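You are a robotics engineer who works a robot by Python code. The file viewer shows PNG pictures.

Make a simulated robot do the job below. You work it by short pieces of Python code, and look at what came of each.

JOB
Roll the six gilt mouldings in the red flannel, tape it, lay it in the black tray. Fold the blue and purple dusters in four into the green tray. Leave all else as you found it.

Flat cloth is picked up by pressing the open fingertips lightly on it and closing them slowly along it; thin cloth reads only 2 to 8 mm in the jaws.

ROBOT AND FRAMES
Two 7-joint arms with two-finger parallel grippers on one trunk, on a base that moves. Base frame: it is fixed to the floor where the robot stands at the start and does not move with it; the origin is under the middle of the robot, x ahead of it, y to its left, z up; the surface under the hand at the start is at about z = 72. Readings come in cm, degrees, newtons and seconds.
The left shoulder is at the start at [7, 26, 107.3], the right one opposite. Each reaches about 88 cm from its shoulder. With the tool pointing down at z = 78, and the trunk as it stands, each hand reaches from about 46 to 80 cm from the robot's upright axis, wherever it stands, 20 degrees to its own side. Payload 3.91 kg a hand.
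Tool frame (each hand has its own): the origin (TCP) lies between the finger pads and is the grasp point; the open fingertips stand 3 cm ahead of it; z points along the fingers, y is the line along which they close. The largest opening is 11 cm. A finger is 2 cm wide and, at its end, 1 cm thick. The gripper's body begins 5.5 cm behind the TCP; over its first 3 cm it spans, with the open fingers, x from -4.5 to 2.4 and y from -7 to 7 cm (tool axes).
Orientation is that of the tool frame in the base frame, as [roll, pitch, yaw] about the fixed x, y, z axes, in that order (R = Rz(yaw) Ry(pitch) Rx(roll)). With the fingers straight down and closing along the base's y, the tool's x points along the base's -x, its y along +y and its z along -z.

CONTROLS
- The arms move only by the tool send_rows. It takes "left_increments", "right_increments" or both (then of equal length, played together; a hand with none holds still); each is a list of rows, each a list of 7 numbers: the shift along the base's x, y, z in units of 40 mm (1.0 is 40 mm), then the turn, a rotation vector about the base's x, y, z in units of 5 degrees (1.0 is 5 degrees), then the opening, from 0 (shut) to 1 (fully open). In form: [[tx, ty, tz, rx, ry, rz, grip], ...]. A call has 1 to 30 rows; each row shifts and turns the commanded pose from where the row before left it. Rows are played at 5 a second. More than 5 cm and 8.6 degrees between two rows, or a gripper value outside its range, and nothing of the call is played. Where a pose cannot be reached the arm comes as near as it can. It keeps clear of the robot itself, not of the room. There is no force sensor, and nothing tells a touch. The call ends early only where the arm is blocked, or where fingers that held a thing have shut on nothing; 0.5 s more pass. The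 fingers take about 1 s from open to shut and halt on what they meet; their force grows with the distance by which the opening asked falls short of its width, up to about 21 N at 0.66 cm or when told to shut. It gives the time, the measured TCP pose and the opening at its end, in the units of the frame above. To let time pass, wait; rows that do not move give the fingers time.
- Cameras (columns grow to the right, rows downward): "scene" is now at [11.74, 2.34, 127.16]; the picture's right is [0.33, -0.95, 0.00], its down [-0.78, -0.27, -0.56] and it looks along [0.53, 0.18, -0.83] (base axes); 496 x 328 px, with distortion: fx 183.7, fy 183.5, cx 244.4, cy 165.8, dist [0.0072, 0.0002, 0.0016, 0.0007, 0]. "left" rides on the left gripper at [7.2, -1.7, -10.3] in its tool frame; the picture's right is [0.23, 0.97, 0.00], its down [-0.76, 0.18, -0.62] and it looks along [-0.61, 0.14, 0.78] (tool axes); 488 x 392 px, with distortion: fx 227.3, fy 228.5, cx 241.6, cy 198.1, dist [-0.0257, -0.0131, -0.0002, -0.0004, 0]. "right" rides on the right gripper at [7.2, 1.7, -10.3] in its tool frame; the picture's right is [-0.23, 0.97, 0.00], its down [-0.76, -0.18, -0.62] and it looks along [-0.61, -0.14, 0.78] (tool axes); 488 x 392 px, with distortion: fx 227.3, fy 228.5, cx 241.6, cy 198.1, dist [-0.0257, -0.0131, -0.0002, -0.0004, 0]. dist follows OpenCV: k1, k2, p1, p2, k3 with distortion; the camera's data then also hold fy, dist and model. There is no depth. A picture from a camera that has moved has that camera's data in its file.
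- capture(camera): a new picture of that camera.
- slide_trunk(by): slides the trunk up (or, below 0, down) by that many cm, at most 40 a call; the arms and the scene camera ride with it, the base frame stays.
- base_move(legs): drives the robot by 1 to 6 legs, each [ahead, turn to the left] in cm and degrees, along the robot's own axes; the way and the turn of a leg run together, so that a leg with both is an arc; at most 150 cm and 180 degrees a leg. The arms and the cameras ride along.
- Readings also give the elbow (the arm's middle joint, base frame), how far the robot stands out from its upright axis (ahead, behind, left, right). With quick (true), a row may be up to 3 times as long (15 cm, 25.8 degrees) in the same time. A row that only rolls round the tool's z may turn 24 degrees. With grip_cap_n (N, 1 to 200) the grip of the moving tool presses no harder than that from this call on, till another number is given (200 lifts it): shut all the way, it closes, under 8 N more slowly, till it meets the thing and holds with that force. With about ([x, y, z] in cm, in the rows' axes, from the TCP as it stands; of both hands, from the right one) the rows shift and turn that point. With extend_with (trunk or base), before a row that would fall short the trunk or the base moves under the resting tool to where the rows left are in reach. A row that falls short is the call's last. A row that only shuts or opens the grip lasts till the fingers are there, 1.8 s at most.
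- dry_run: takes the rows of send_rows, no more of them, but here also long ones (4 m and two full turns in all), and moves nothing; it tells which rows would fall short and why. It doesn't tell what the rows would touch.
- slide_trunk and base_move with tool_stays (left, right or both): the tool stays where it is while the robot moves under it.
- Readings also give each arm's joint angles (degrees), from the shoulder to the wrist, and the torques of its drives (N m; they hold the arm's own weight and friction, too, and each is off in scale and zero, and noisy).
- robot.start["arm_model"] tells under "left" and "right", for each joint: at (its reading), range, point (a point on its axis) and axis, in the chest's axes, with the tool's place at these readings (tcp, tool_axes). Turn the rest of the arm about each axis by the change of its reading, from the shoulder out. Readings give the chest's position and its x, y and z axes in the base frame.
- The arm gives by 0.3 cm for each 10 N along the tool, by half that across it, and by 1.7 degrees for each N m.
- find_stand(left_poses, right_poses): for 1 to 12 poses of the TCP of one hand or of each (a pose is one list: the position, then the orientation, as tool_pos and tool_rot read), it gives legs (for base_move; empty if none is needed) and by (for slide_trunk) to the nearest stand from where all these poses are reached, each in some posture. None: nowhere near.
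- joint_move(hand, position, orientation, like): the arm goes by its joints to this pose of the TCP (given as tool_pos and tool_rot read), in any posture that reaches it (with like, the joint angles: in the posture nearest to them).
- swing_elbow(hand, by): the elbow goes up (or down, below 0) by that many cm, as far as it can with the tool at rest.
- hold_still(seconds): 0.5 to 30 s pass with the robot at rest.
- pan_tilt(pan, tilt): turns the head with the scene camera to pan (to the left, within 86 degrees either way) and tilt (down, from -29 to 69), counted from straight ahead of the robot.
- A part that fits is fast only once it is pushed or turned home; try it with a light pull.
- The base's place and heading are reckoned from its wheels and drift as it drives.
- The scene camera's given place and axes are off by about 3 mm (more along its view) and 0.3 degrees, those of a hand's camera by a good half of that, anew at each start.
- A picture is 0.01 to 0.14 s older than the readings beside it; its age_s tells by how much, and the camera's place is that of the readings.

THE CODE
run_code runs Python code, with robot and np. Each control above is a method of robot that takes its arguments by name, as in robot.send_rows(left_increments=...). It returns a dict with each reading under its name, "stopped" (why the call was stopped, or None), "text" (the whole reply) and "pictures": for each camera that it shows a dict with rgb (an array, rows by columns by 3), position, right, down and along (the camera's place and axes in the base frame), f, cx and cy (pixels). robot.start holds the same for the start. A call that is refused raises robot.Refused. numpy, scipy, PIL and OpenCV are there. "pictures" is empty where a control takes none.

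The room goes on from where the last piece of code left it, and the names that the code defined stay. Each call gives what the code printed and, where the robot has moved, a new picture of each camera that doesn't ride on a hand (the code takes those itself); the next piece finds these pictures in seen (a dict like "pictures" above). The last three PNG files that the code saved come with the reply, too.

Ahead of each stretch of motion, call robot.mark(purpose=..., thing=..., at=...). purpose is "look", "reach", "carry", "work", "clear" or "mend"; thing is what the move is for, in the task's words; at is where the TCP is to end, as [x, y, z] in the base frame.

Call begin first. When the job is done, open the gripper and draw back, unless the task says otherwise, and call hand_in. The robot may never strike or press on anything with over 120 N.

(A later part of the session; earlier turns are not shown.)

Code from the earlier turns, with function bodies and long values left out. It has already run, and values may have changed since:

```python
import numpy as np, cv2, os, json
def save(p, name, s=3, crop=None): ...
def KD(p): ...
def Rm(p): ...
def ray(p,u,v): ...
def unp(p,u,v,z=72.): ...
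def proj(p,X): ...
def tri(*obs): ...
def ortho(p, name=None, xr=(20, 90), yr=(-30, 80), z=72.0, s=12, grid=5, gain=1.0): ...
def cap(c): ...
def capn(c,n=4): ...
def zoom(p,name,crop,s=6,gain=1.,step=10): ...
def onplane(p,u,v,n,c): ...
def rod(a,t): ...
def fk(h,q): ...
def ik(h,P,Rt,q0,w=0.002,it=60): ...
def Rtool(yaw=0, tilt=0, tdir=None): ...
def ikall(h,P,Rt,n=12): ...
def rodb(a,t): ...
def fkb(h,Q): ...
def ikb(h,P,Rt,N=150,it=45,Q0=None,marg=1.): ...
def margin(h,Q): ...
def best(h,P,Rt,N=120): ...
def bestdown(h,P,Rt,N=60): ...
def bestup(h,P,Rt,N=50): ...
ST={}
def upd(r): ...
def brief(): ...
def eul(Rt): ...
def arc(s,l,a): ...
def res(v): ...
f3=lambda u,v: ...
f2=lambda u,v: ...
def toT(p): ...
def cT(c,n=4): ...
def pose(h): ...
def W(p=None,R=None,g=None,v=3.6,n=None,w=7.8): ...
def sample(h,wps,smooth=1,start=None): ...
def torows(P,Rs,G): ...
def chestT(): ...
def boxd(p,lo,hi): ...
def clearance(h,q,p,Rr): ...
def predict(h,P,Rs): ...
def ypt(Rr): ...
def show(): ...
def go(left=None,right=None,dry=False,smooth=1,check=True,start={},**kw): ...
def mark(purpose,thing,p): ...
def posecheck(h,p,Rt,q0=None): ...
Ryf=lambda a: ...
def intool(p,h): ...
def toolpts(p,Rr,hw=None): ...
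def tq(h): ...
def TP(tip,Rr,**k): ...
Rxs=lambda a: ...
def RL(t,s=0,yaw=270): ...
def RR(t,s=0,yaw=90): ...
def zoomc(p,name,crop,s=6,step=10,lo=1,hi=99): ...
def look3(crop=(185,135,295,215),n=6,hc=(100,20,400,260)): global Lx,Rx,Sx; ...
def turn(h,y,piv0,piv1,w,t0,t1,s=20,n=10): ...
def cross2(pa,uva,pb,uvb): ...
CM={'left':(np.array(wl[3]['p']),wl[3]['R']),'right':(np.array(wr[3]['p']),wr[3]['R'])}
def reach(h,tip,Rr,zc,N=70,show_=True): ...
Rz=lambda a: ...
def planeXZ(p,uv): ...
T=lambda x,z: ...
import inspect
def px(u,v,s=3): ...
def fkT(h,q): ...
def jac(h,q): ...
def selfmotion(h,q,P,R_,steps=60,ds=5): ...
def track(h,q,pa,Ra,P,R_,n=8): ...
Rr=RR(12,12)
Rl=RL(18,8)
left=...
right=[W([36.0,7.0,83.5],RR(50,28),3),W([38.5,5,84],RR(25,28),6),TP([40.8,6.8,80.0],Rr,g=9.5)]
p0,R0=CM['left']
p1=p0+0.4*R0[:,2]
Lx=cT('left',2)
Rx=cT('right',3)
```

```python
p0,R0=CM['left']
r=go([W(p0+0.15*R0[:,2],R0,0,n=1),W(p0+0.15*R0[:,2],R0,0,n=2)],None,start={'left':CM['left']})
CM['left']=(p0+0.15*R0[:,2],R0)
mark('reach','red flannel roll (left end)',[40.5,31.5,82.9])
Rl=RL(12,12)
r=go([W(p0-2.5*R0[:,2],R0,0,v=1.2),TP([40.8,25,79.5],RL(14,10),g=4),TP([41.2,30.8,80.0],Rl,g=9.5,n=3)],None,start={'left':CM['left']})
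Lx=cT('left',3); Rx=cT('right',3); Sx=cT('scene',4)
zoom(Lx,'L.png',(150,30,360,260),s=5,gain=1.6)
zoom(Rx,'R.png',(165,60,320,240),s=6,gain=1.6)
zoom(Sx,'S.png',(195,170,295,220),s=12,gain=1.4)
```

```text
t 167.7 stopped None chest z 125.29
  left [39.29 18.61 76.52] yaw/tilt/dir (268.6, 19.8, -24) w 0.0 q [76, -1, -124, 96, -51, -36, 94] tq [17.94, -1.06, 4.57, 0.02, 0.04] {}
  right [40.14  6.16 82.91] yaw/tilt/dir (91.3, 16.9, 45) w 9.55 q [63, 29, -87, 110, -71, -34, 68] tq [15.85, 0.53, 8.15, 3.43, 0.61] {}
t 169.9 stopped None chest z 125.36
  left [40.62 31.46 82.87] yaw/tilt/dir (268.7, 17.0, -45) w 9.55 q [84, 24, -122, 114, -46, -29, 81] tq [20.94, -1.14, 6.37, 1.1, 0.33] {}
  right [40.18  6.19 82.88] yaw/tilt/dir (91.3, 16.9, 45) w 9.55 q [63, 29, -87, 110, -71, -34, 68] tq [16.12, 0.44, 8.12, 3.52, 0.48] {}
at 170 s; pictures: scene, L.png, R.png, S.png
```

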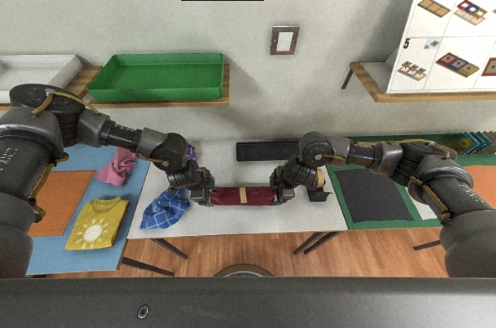

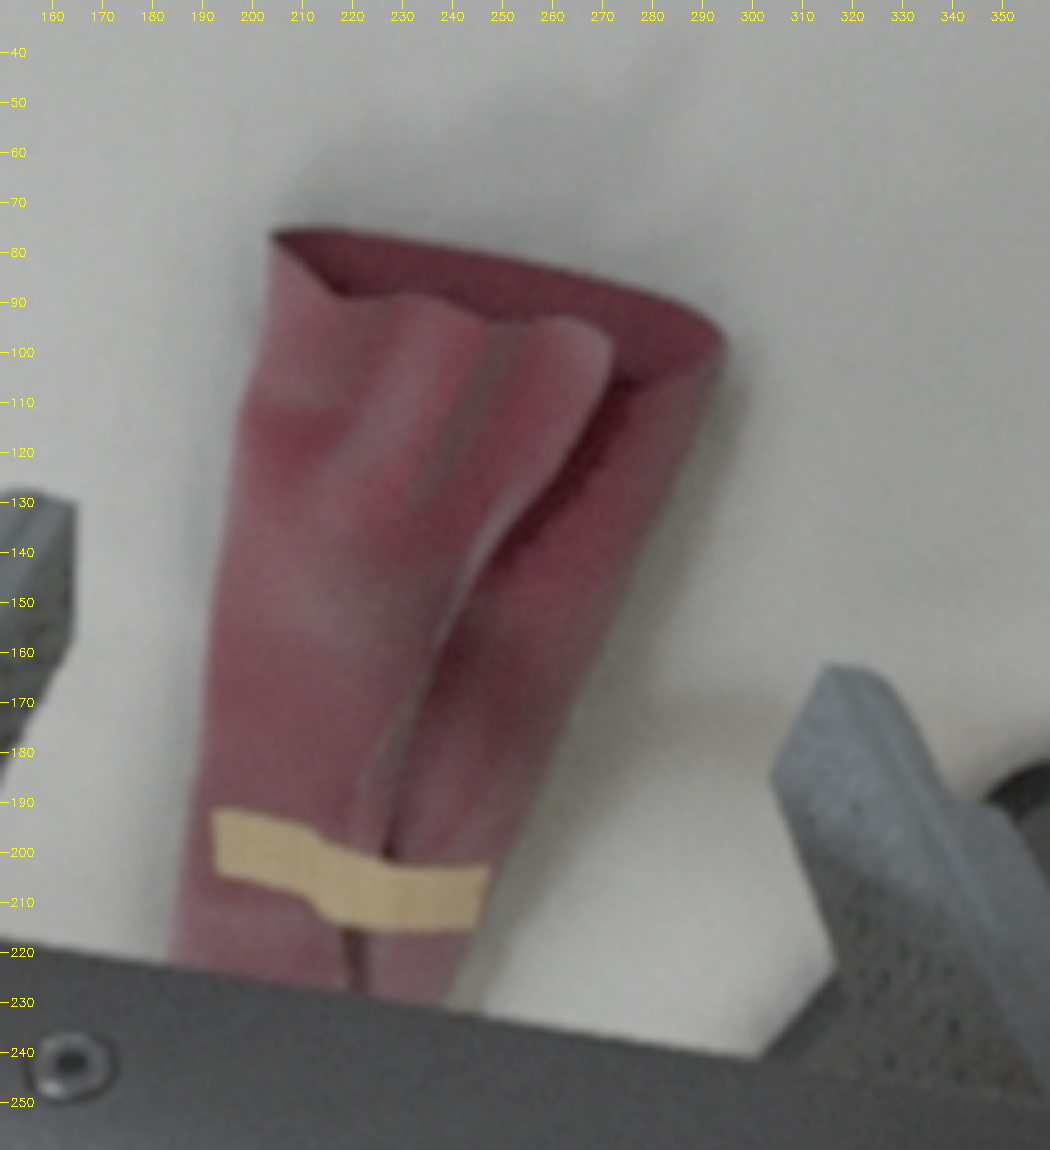

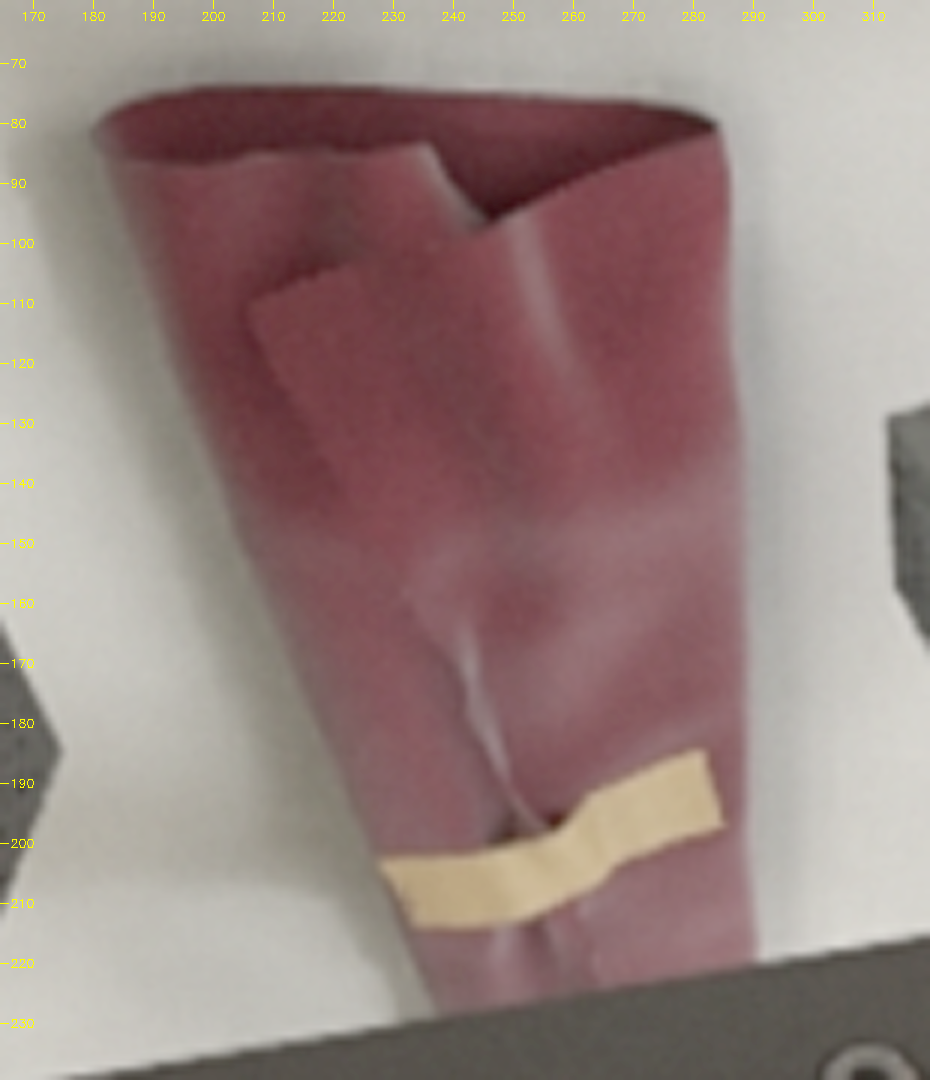

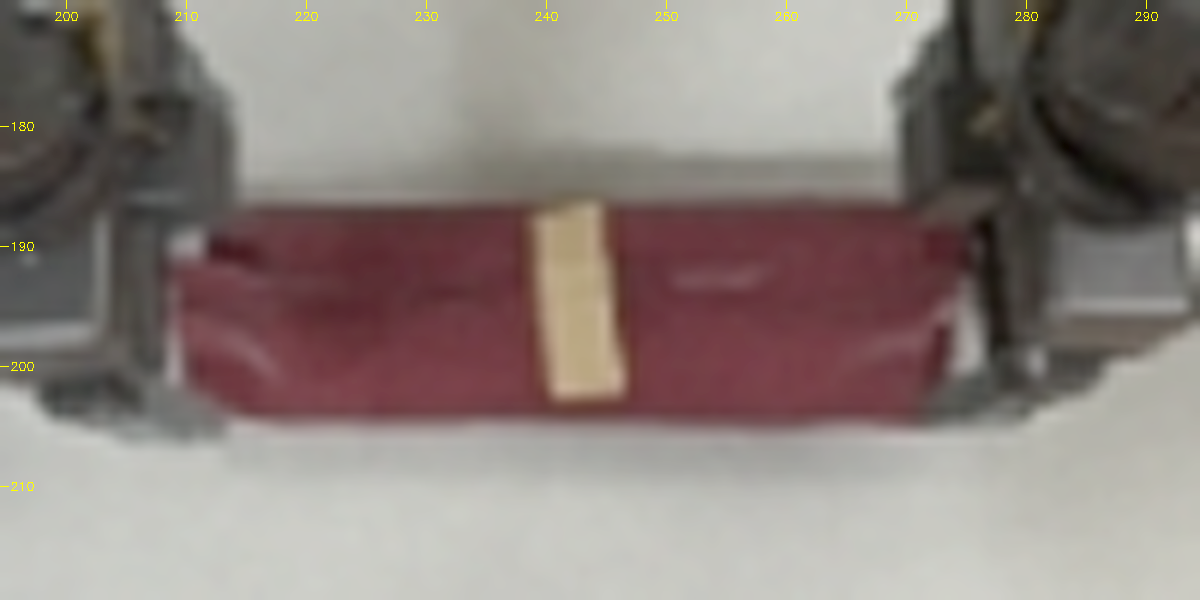

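```python
for z in (72.3,73.3):
    print('z',z)
    print('L near',unp(Lx,204,76.5,z).round(1),'far',unp(Lx,294,98,z).round(1),'mid',unp(Lx,250,81,z).round(1),'flap',unp(Lx,271,97,z+1.5).round(1))
    print('R near',unp(Rx,284,81,z).round(1),'far',unp(Rx,180,82,z).round(1),'mid',unp(Rx,230,74,z).round(1),'flapcorner',unp(Rx,207,110,z+1.5).round(1),'v',unp(Rx,246,97,z+1).round(1))
print(tri((Lx,192,191.5),(Rx,284.5,197)),tri((Lx,193,204),(Rx,281.5,185)))
print(tri((Rx,207,110),(Sx,271,190)))
ortho(Lx,'OL.png',xr=(34,52),yr=(14,38),z=73.5,s=40,grid=2,gain=1.6)
ortho(Rx,'OR.png',xr=(34,52),yr=(0,24),z=73.5,s=40,grid=2,gain=1.6)
```

```text
z 72.3
L near [39.1 32.4 72.3] far [47.3 31.8 72.3] mid [42.9 32.7 72.3] flap [44.5 32.3 73.8]
R near [38.3  5.5 72.3] far [47.1  4.2 72.3] mid [42.5  4.3 72.3] flapcorner [44.8  6.3 73.8] v [41.4  5.9 73.3]
z 73.3
L near [39.  32.9 73.3] far [46.8 32.3 73.3] mid [42.6 33.1 73.3] flap [44.1 32.8 74.8]
R near [38.2  5.  73.3] far [46.5  3.8 73.3] mid [42.2  3.9 73.3] flapcorner [44.4  5.7 74.8] v [41.1  5.3 74.3]
(array([39.13, 19.22, 73.13]), [0.16, 0.16]) (array([39.33, 16.86, 73.23]), [0.11, 0.11])
(array([44.81,  6.49, 73.27]), [0.25, 0.25])
at 170 s; pictures: OL.png, OR.png
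```

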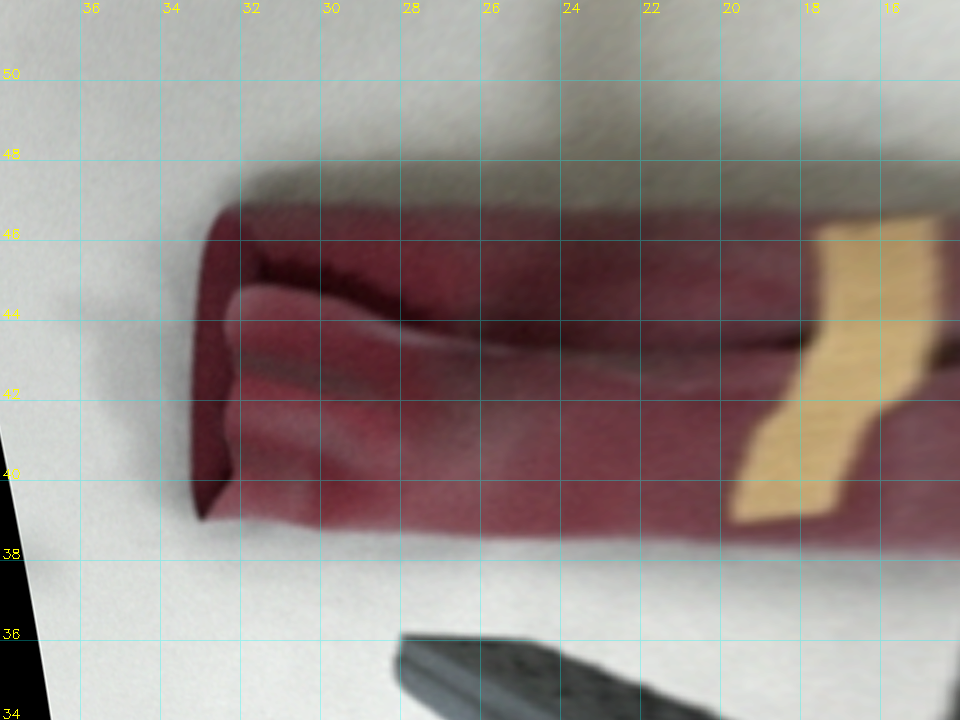

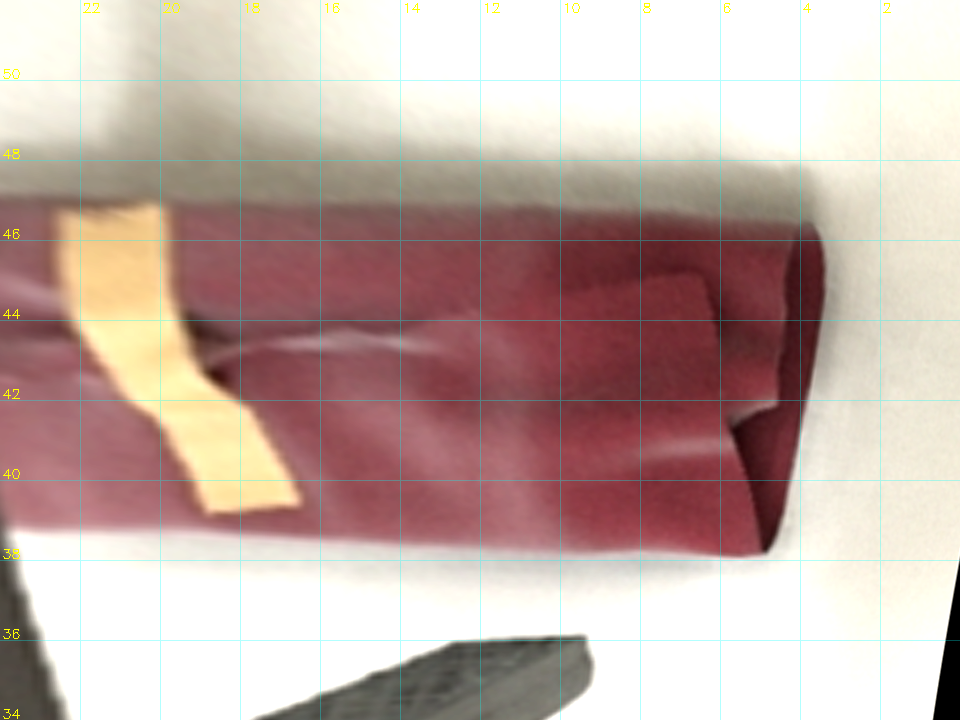

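```python
mark('reach','red flannel roll (both ends)',[43,30.9,75.1])
r=robot.slide_trunk(by=-18,tool_stays='both'); upd(r); show()
RLg=RL(0,5); RRg=RR(0,5)
gl=np.array([43.0,30.9,72.15]); gr=np.array([42.45,6.9,72.15])
left=[TP(gl+[0,0,4],RLg,g=10),TP(gl,RLg,g=10,v=1.5)]
right=[TP(gr+[0,0,4],RRg,g=10.3),TP(gr,RRg,g=10.3,v=1.5)]
go(left,right,dry=True)
d=np.array([25.2,-16.5,0])
left2=left+[TP(gl+[0,0,7],RL(3,7),g=0),TP(gl+d+[0,0,7],RL(22,18),g=0),TP(gl+d+[0,0,1],RL(22,18),g=0)]
right2=right+[TP(gr+[0,0,7],RR(3,7),g=0),TP(gr+d+[0.5,0,7],RR(22,10),g=0),TP(gr+d+[0.5,0,1],RR(22,10),g=0)]
go(left2,right2,dry=True)
```

```text
t 173.3 stopped None chest z 107.24
  left [40.64 31.42 82.95] yaw/tilt/dir (268.7, 16.9, -45) w 9.55 q [109, 26, -114, 129, -58, -10, 100] tq [19.74, -0.94, 6.04, -0.94, 0.21] {}
  right [40.21  6.14 82.89] yaw/tilt/dir (91.3, 16.9, 45) w 9.55 q [89, 28, -85, 126, -84, -11, 94] tq [17.03, -0.76, 8.19, 0.66, 0.44] {}
rows {'left': 5, 'right': 5}
 pred left err 0.0 margin 15 {'shelfL': 7.3} q [100, 19, -119, 110, -58, 1, 90]
 pred right err 0.0 margin 2 {} q [85, 21, -95, 105, -80, -5, 82]
every row is in reach
rows {'left': 18, 'right': 18}
 pred left err 0.0 margin 15 {'shelfL': -1.2, 'tray': 0.9, 'wall': 6.2, 'table': 5.9} q [91, -5, -121, 49, -40, 10, 63]
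 pred right err 0.0 margin 2 {'shelfR': 2.4, 'wall': 6.4, 'table': 6.4} q [86, 28, -98, 58, -56, 1, 27]
every row is in reach
at 173 s; pictures: scene
```

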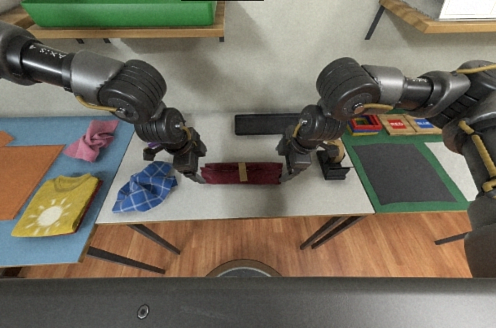

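```python
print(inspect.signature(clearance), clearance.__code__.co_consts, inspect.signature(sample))
def carry(t,s,h=5.0,dy=-16.5,midf=0.5):
    d=np.array([25.2,dy,0])
    l=[TP(gl+[0,0,h-1],RL(4,6),g=0),TP(gl+d*[midf,0.85,0]+[0,0,h],RL(t*0.8,s*0.8),g=0),TP(gl+d+[0,0,h],RL(t,s),g=0),TP(gl+d+[0,0,1],RL(t,s),g=0)]
    r_=[TP(gr+[0,0,h-1],RR(4,6),g=0),TP(gr+d*[midf,0.85,0]+[0,0,h],RR(t*0.8,8),g=0),TP(gr+d+[0.5,0,h],RR(t,8),g=0),TP(gr+d+[0.5,0,1],RR(t,8),g=0)]
    return l,r_
for t,s in ((25,10),(30,10),(30,20),(35,12)):
    print(t,s)
    l,r_=carry(t,s)
    go(left+l,right+r_,dry=True)
```

```text
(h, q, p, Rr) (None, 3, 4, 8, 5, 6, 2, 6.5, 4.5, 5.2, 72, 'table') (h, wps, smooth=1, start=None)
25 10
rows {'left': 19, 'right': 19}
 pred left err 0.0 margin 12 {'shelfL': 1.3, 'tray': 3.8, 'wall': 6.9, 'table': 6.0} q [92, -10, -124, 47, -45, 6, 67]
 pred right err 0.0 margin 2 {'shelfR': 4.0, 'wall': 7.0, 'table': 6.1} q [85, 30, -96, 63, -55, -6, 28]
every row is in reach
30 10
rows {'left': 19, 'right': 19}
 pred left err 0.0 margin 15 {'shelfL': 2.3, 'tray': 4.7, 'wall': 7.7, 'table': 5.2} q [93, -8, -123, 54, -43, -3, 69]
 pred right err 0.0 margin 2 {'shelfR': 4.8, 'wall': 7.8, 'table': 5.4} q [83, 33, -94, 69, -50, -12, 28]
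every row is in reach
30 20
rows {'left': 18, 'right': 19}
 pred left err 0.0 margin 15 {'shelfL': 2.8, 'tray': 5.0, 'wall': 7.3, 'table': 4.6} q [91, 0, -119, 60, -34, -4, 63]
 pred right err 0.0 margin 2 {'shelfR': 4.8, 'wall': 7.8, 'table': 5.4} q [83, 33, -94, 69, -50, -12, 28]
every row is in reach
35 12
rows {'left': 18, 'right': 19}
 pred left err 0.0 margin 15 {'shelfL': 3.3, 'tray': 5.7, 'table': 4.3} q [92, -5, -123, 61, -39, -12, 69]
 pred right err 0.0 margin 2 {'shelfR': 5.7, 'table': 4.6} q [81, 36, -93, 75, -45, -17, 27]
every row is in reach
at 173 s; pictures: scene
```

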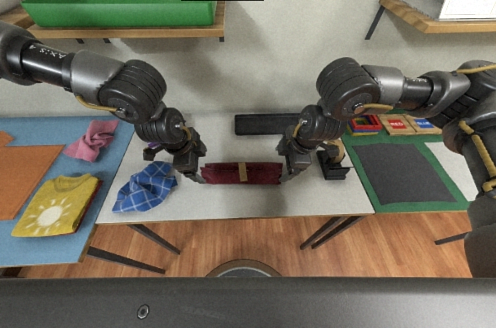

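```python
gl=np.array([43.0,30.8,72.12]); gr=np.array([42.45,7.0,72.12])
left=[TP(gl+[0,0,4],RLg,g=10),TP(gl,RLg,g=10,v=1.5),TP(gl,RLg,g=4.0,n=6)]
right=[TP(gr+[0,0,4],RRg,g=10.3),TP(gr,RRg,g=10.3,v=1.5),TP(gr,RRg,g=4.0,n=6)]
r=go(left,right,smooth=0)
CM['left']=(gl-3*RLg[:,2],RLg); CM['right']=(gr-3*RRg[:,2],RRg)
print(pose('left')[0]-CM['left'][0],pose('right')[0]-CM['right'][0])
Lx=cT('left',2); Rx=cT('right',2); Sx=cT('scene',3)
zoom(Lx,'L.png',(130,60,370,260),s=4,gain=1.7)
zoom(Rx,'R.png',(120,60,360,260),s=4,gain=1.5)
zoom(Sx,'S.png',(180,140,305,200),s=10,gain=1.4)
```

```text
t 182.1 stopped None chest z 107.31
  left [43.07 31.1  75.12] yaw/tilt/dir (270.1, 5.2, -91) w 3.81 q [100, 19, -118, 110, -58, 1, 90] tq [19.96, -1.35, 5.48, 0.58, 0.02] {}
  right [42.46  6.71 75.08] yaw/tilt/dir (90.1, 5.1, 92) w 3.89 q [92, 20, -106, 106, -70, -1, 84] tq [18.84, -0.36, 8.65, 0.79, 0.19] {}
[0.07 0.04 0.01] [ 0.01 -0.03 -0.03]
at 182 s; pictures: scene, L.png, R.png, S.png
```

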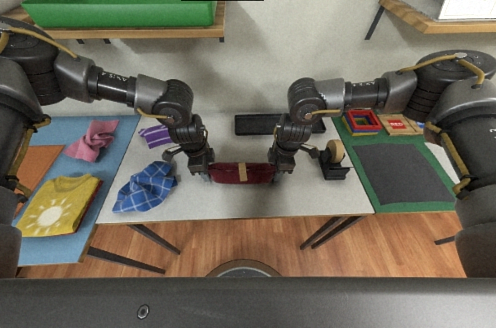

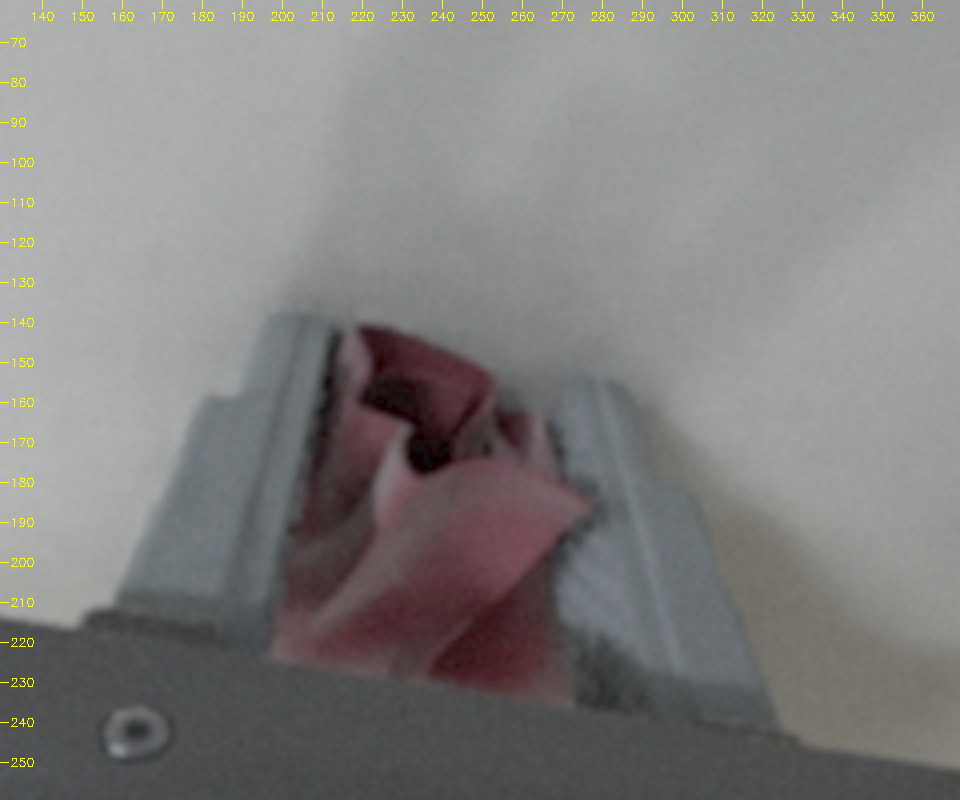

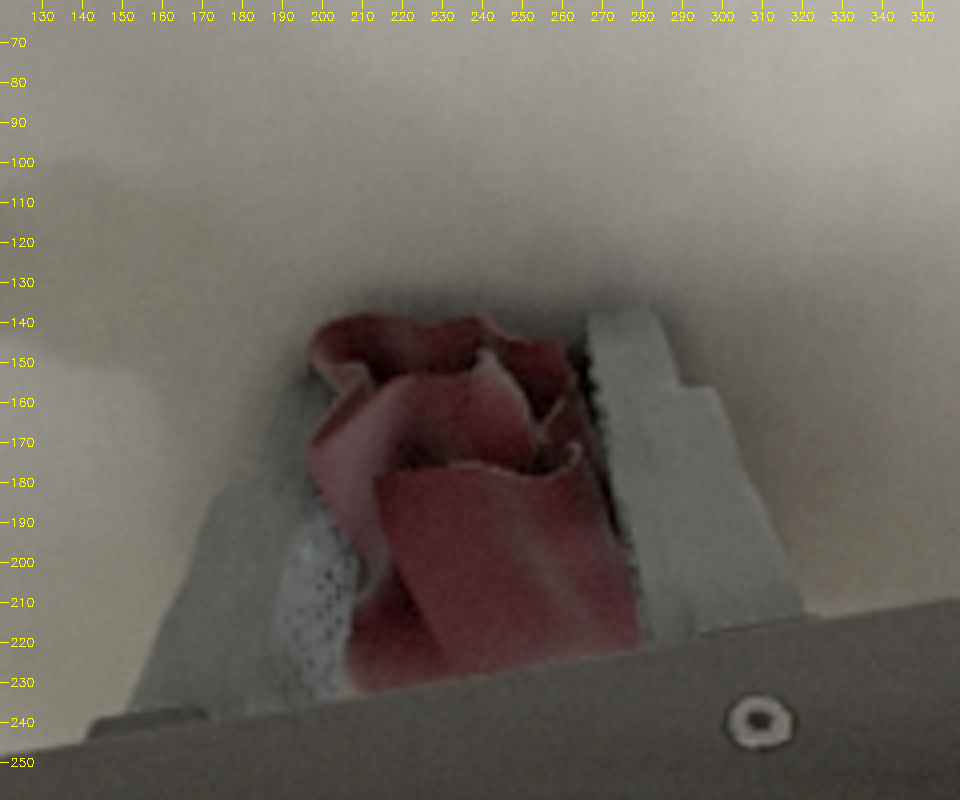

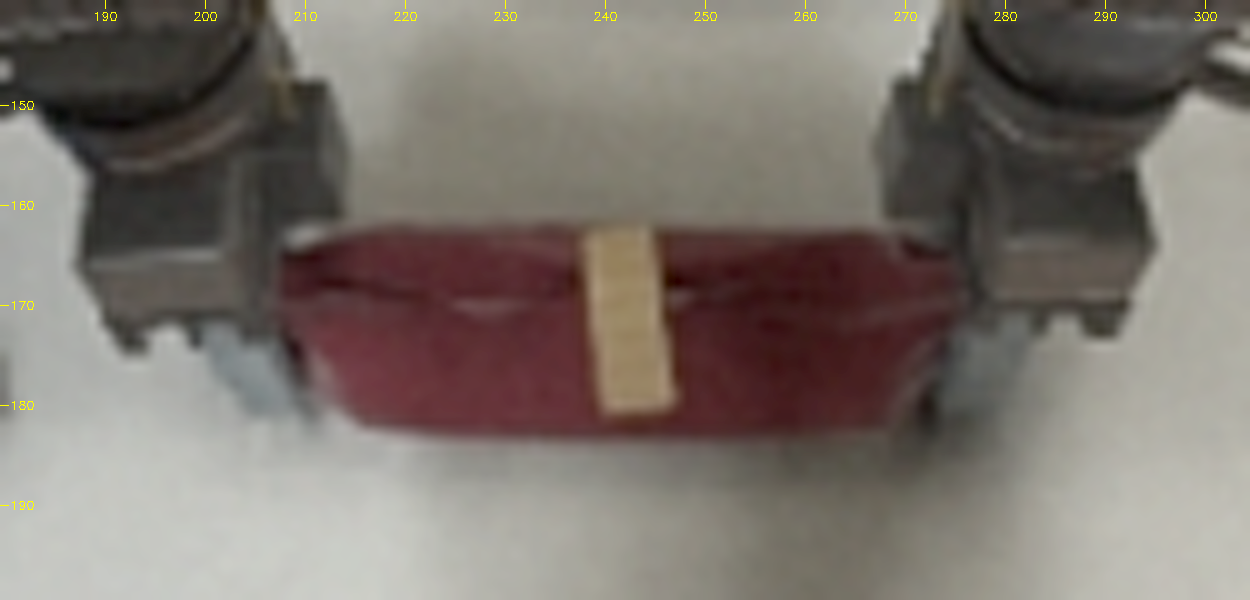

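```python
gl=np.array([43.0,30.45,72.12]); gr=np.array([42.45,7.2,72.12])
r=go([TP(gl,RLg,g=0,n=5),TP(gl,RLg,g=0,n=2)],[TP(gr,RRg,g=0,n=5),TP(gr,RRg,g=0,n=2)],smooth=0,start={'left':CM['left'],'right':CM['right']})
wl,wr=ST['left_grip_width'],ST['right_grip_width']
if wl>0.25 and wr>0.25:
    mark('carry','taped red flannel roll (to the black tray)',[66.5,15,75.6])
    r=go([TP(gl+[0,-0.15,2],RL(2,6),g=0,v=1.0),TP(gl+[0.5,-0.3,5.5],RL(6,7),g=0,v=1.5)],[TP(gr+[0,0.15,2],RR(2,6),g=0,v=1.0),TP(gr+[0.5,0.3,5.5],RR(6,6),g=0,v=1.5)])
Lx=cT('left',2); Rx=cT('right',2); Sx=cT('scene',3)
zoom(Lx,'L.png',(130,60,370,260),s=4,gain=1.7)
zoom(Rx,'R.png',(120,60,360,260),s=4,gain=1.5)
zoom(Sx,'S.png',(180,130,305,200),s=10,gain=1.4)
```

```text
t 189.7 stopped None chest z 107.32
  left [42.99 30.81 75.11] yaw/tilt/dir (270.1, 5.1, -90) w 0.85 q [100, 19, -118, 109, -58, 1, 91] tq [20.67, -1.18, 6.58, -0.48, 0.46] {}
  right [42.48  6.98 75.09] yaw/tilt/dir (90.1, 5.0, 92) w 0.41 q [92, 19, -106, 106, -70, -1, 84] tq [18.96, -0.14, 8.43, 0.91, 0.16] {}
t 191.4 stopped None chest z 107.13
  left [43.2  30.4  80.53] yaw/tilt/dir (269.3, 9.0, -52) w 0.81 q [106, 21, -115, 116, -60, -1, 95] tq [22.63, 0.21, 6.63, -1.24, 0.0] {}
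  right [42.65  7.11 80.61] yaw/tilt/dir (90.4, 8.3, 45) w 0.37 q [101, 20, -106, 114, -69, -2, 90] tq [18.68, -0.86, 8.88, 0.06, 0.22] {}
at 192 s; pictures: scene, L.png, R.png, S.png
```

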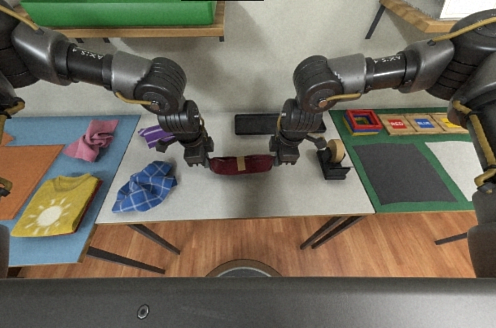

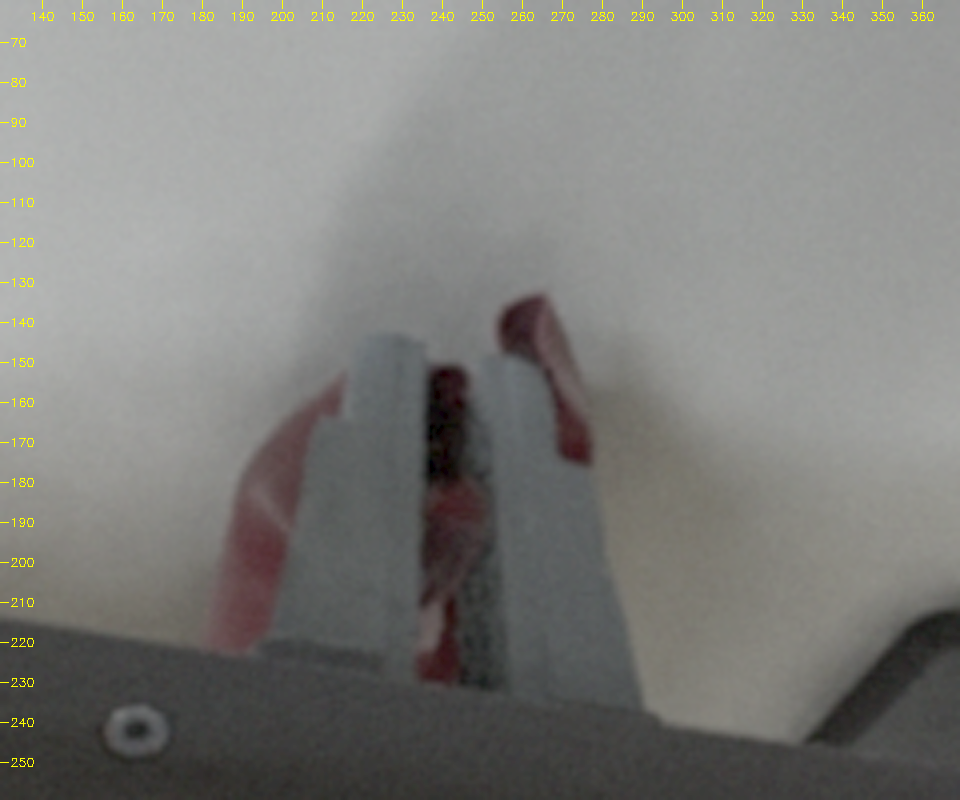

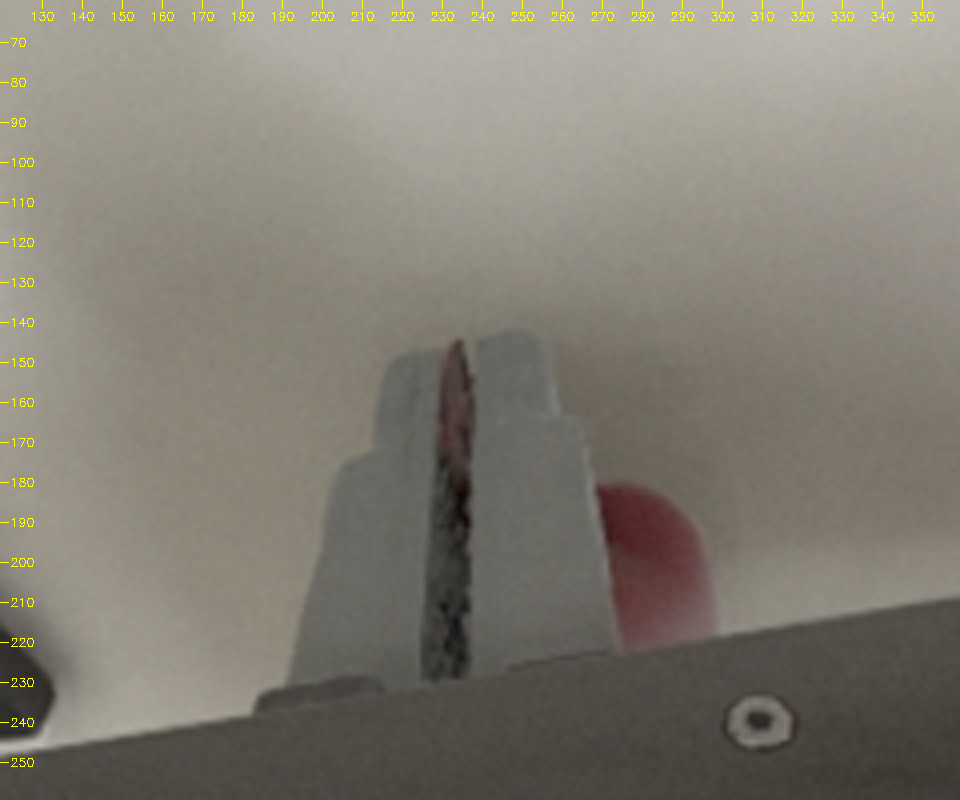

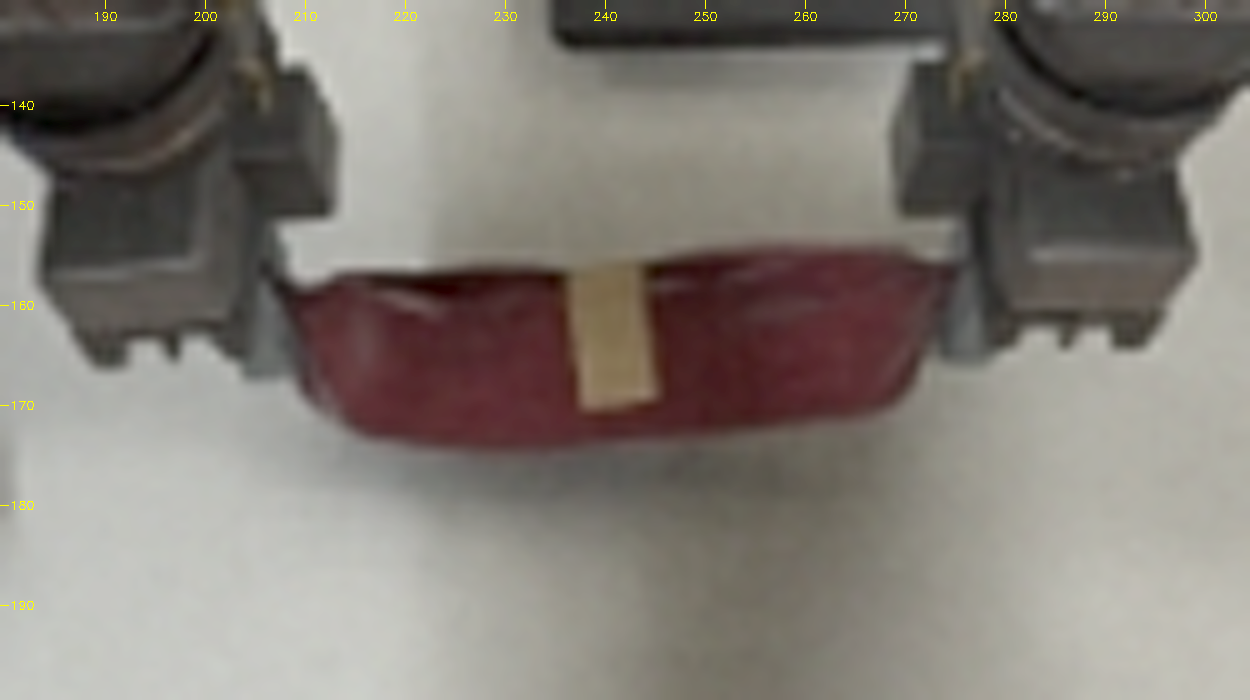

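```python
def rayY(p,u,v,Y):
    a=unp(p,u,v,72.0); c=np.array(p['position']); t=(Y-c[1])/(a[1]-c[1]); return c+t*(a-c)
def rayX(p,u,v,X):
    a=unp(p,u,v,72.0); c=np.array(p['position']); t=(X-c[0])/(a[0]-c[0]); return c+t*(a-c)
for Y in (30,29,28,27): print(Y,rayY(Lx,264,133,Y).round(1),rayY(Lx,254,142,Y).round(1),rayY(Lx,190,182,Y).round(1))
for Y in (8,9,10,11): print(Y,rayY(Rx,293,190,Y).round(1))
for z in (73,75,77,79): print(z,unp(Sx,230,174.3,z).round(1),unp(Sx,230,156.5,z).round(1),unp(Sx,262,171.5,z).round(1),unp(Sx,262,154,z).round(1))
print(tri((Lx,190,182),(Sx,213,172)))
Lx=cT('left',6); Rx=cT('right',6); Sx=cT('scene',8)
zoom(Lx,'L.png',(170,110,330,250),s=7,gain=2.2)
zoomc(Sx,'S.png',(195,140,290,190),s=13)
save(Rx,'R.png',2)
```

```text
30 [45.8 30.  73.4] [44.8 30.  75. ] [40.5 30.  80.1]
29 [46.3 29.  71.5] [45.2 29.  73.3] [40.5 29.  79.1]
28 [46.9 28.  69.7] [45.7 28.  71.7] [40.4 28.  78. ]
27 [47.5 27.  67.9] [46.1 27.  70. ] [40.4 27.  76.9]
8 [39.9  8.  80.2]
9 [39.9  9.  79.2]
10 [39.9 10.  78.2]
11 [39.9 11.  77.1]
73 [41.9 23.2 73. ] [49.8 23.3 73. ] [42.7 12.  73. ] [50.5 11.3 73. ]
75 [40.6 23.1 75. ] [48.2 23.2 75. ] [41.4 12.3 75. ] [48.9 11.6 75. ]
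77 [39.4 23.  77. ] [46.6 23.  77. ] [40.1 12.5 77. ] [47.4 11.9 77. ]
79 [38.1 22.8 79. ] [45.1 22.9 79. ] [38.8 12.8 79. ] [45.8 12.2 79. ]
(array([40.18, 28.21, 77.93]), [0.32, 0.32])
at 192 s; pictures: L.png, S.png, R.png
```

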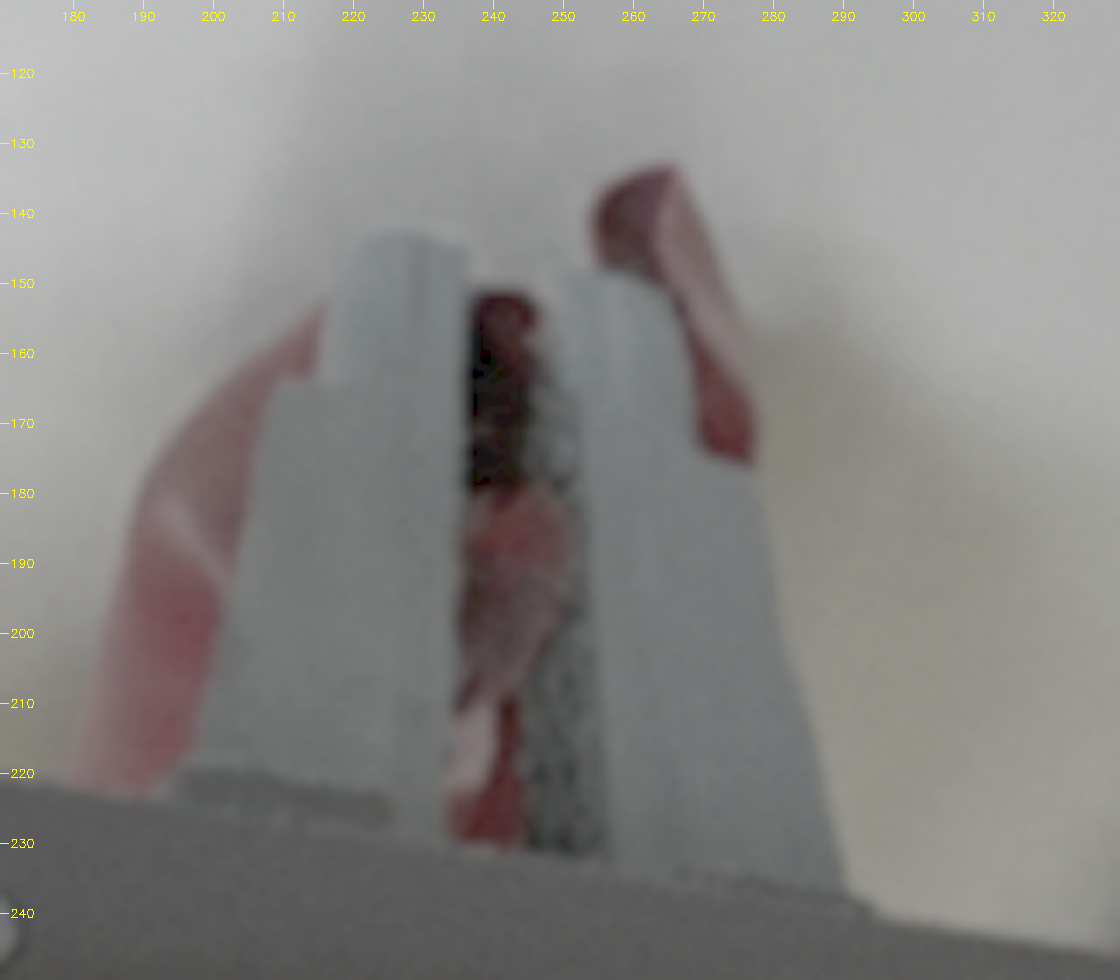

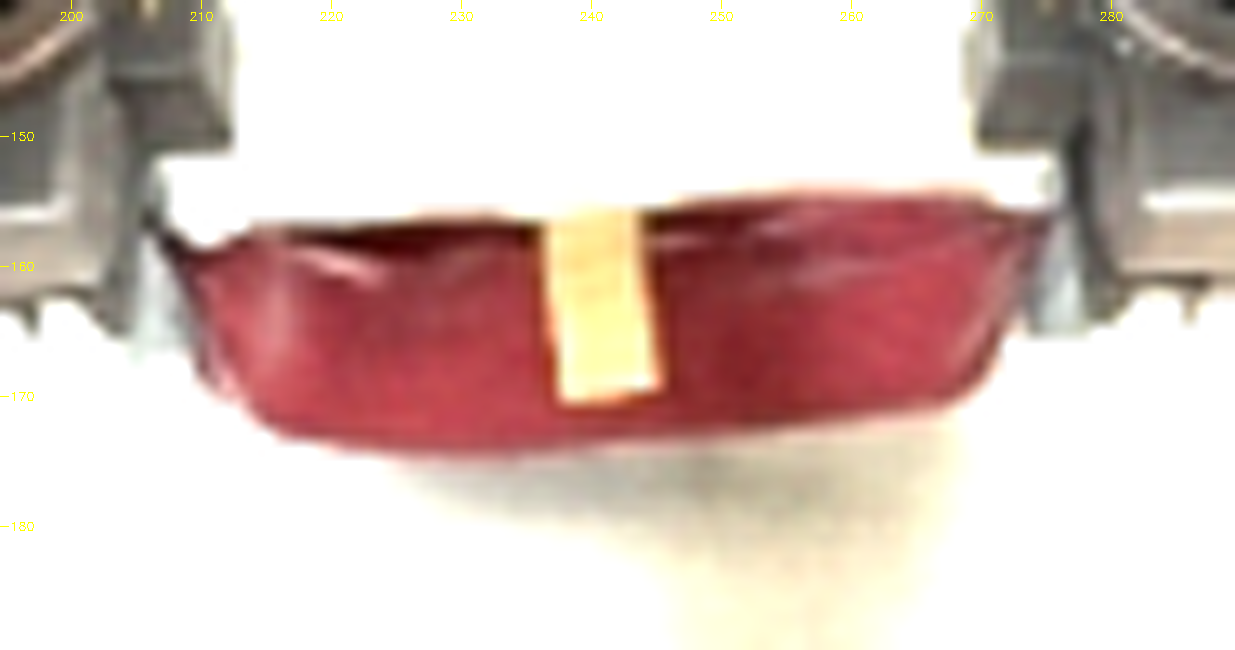

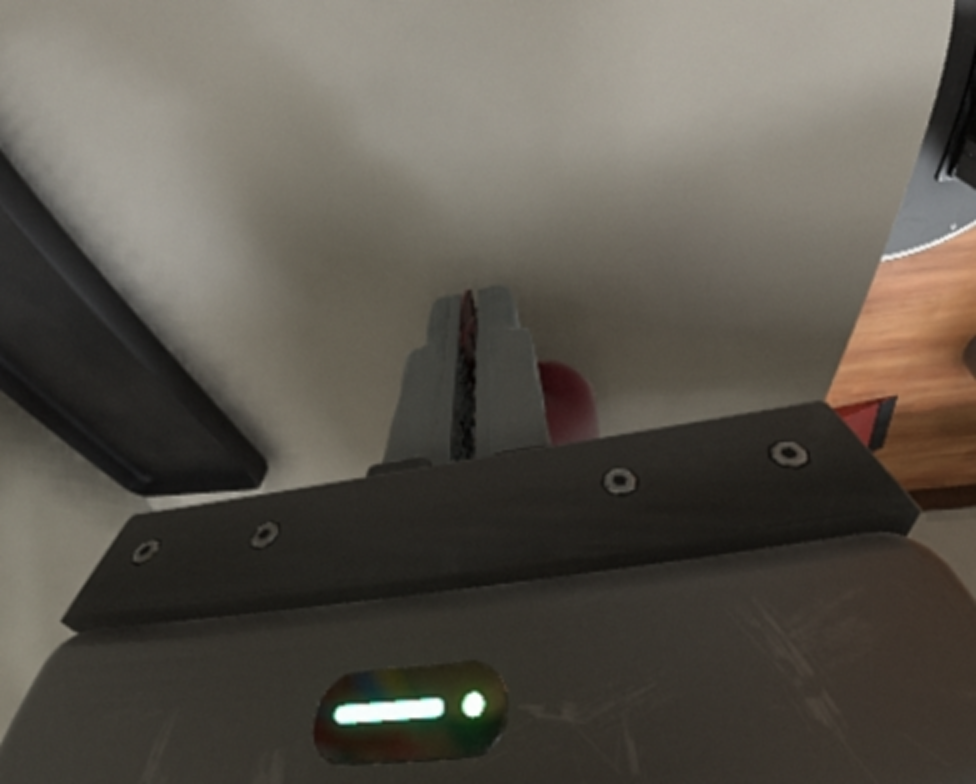

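```python
def bodypts(p,R_):
    P=[[x,y,z] for x in (-4.5,2.4) for y in (-7,0,7) for z in (-5.5,-8.5)]+[[7.2,0,-10.3],[9.5,0,-10.3],[7.2,2,-8.3],[7.2,-2,-8.3],[0,0,3]]
    return p+np.array(P)@R_.T
def boxdist(P,lo,hi):
    d=np.maximum(np.maximum(np.array(lo)-P,P-np.array(hi)),0); return np.linalg.norm(d,axis=-1).min()
def dispclear(h,wps,start=None):
    out=sample(h,wps,1,start)
    return round(min(boxdist(bodypts(p,R_),[38.5,-17.5,72],[52.5,-9,83]) for p,R_ in zip(out[0],out[1])),1)
tl=np.array([43.5,30.15,77.6]); tr=np.array([42.95,7.5,77.6])
def carry(t,s,zt=78.8,X=68.0,dy=-16.3):
    el=np.array([X,tl[1]+dy,zt]); er=np.array([X,tr[1]+dy,zt])
    f=np.array([0.45,0.45,1])
    l=[TP(tl+(el-tl)*f,RL(t*0.7,s*0.7),g=0,v=2.2),TP(el,RL(t,s),g=0,v=2.2)]
    r_=[TP(tr+(er-tr)*f,RR(t*0.7,7),g=0,v=2.2),TP(er,RR(t,8),g=0,v=2.2)]
    return l,r_
for t,s in ((30,20),(33,20),(36,20)):
    l,r_=carry(t,s); print(t,s,'disp',dispclear('right',r_))
    go(l,r_,dry=True)
```

```text
30 20 disp 0.5
rows {'left': 14, 'right': 14}
 pred left err 0.0 margin 23 {'shelfL': 1.1, 'tray': 3.2, 'wall': 7.5} q [96, 1, -116, 64, -39, -3, 65]
 pred right err 0.0 margin 15 {'shelfR': 3.9, 'wall': 8.0} q [97, 32, -112, 75, -47, -4, 41]
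every row is in reach
33 20 disp 0.3
rows {'left': 14, 'right': 14}
 pred left err 0.0 margin 23 {'shelfL': 1.7, 'tray': 3.9} q [96, 2, -116, 67, -38, -7, 65]
 pred right err 0.0 margin 15 {'shelfR': 4.5} q [96, 33, -111, 79, -44, -8, 41]
every row is in reach
36 20 disp 0.1
rows {'left': 14, 'right': 14}
 pred left err 0.0 margin 23 {'shelfL': 2.5, 'tray': 4.7} q [96, 3, -116, 70, -37, -12, 65]
 pred right err 0.0 margin 15 {'shelfR': 5.1} q [96, 35, -111, 81, -42, -12, 41]
every row is in reach
at 192 s; pictures: scene
```

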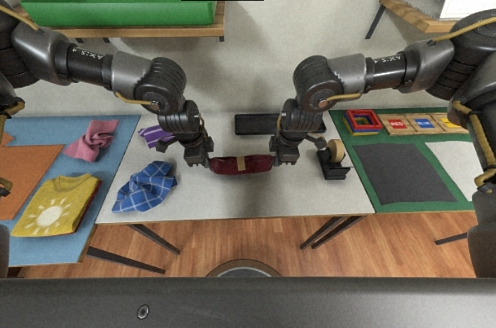

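```python
def carry(t,s,zt=78.8,X=68.0,dy=-16.3,fx=0.6,fy=0.35):
    el=np.array([X,tl[1]+dy,zt]); er=np.array([X,tr[1]+dy,zt])
    f=np.array([fx,fy,1])
    l=[TP(tl+(el-tl)*f,RL(t*0.9,s*0.9),g=0,v=2.2,n=8),TP(el,RL(t,s),g=0,v=2.2,n=7)]
    r_=[TP(tr+(er-tr)*f,RR(t*0.7,5),g=0,v=2.2,n=8),TP(er,RR(t-4,5),g=0,v=2.2,n=7)]
    return l,r_
for t,s in ((34,20),(37,22)):
    l,r_=carry(t,s); print(t,s,'disp',dispclear('right',r_))
    go(l,r_,dry=True)
print(ST['left_elbow'])
```

```text
34 20 disp 2.0
rows {'left': 15, 'right': 15}
 pred left err 0.0 margin 23 {'shelfL': 2.4, 'tray': 4.5} q [95, 2, -114, 68, -39, -10, 64]
 pred right err 0.0 margin 15 {'shelfR': 4.4} q [98, 30, -113, 76, -48, -6, 44]
every row is in reach
37 22 disp 1.9
rows {'left': 15, 'right': 15}
 pred left err 0.0 margin 23 {'shelfL': 3.3, 'tray': 5.6} q [94, 5, -114, 71, -35, -14, 61]
 pred right err 0.0 margin 15 {'shelfR': 4.9} q [98, 32, -113, 79, -46, -10, 44]
every row is in reach
[31.9, 59.5, 115.9]
at 192 s; pictures: scene
```

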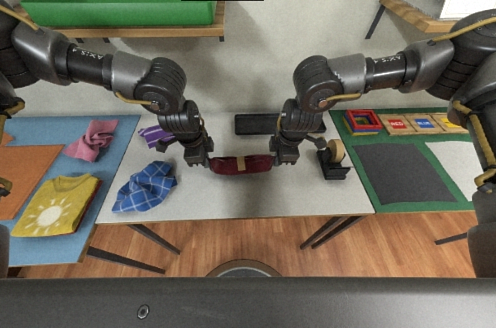

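```python
l,r_=carry(35,20)
r=go(l[:1],r_[:1])
Lx=cT('left',3); Rx=cT('right',3); Sx=cT('scene',4)
save(Lx,'L.png',2); save(Rx,'R.png',2)
zoom(Sx,'S.png',(195,100,335,180),s=9,gain=1.4)
print(ST['left_elbow'])
```

```text
t 193.8 stopped None chest z 107.29
  left [56.67 25.41 81.22] yaw/tilt/dir (264.9, 36.1, -31) w 0.78 q [101, 20, -116, 102, -43, -23, 74] tq [25.0, -0.35, 8.27, -0.92, 0.73] {'shelfL': 4.7}
  right [56.73  1.55 81.48] yaw/tilt/dir (91.0, 25.1, 12) w 0.37 q [99, 25, -109, 97, -60, -14, 67] tq [21.12, -0.41, 9.04, 0.04, 0.55] {}
[32.7, 59.2, 112.7]
at 194 s; pictures: scene, L.png, R.png, S.png
```

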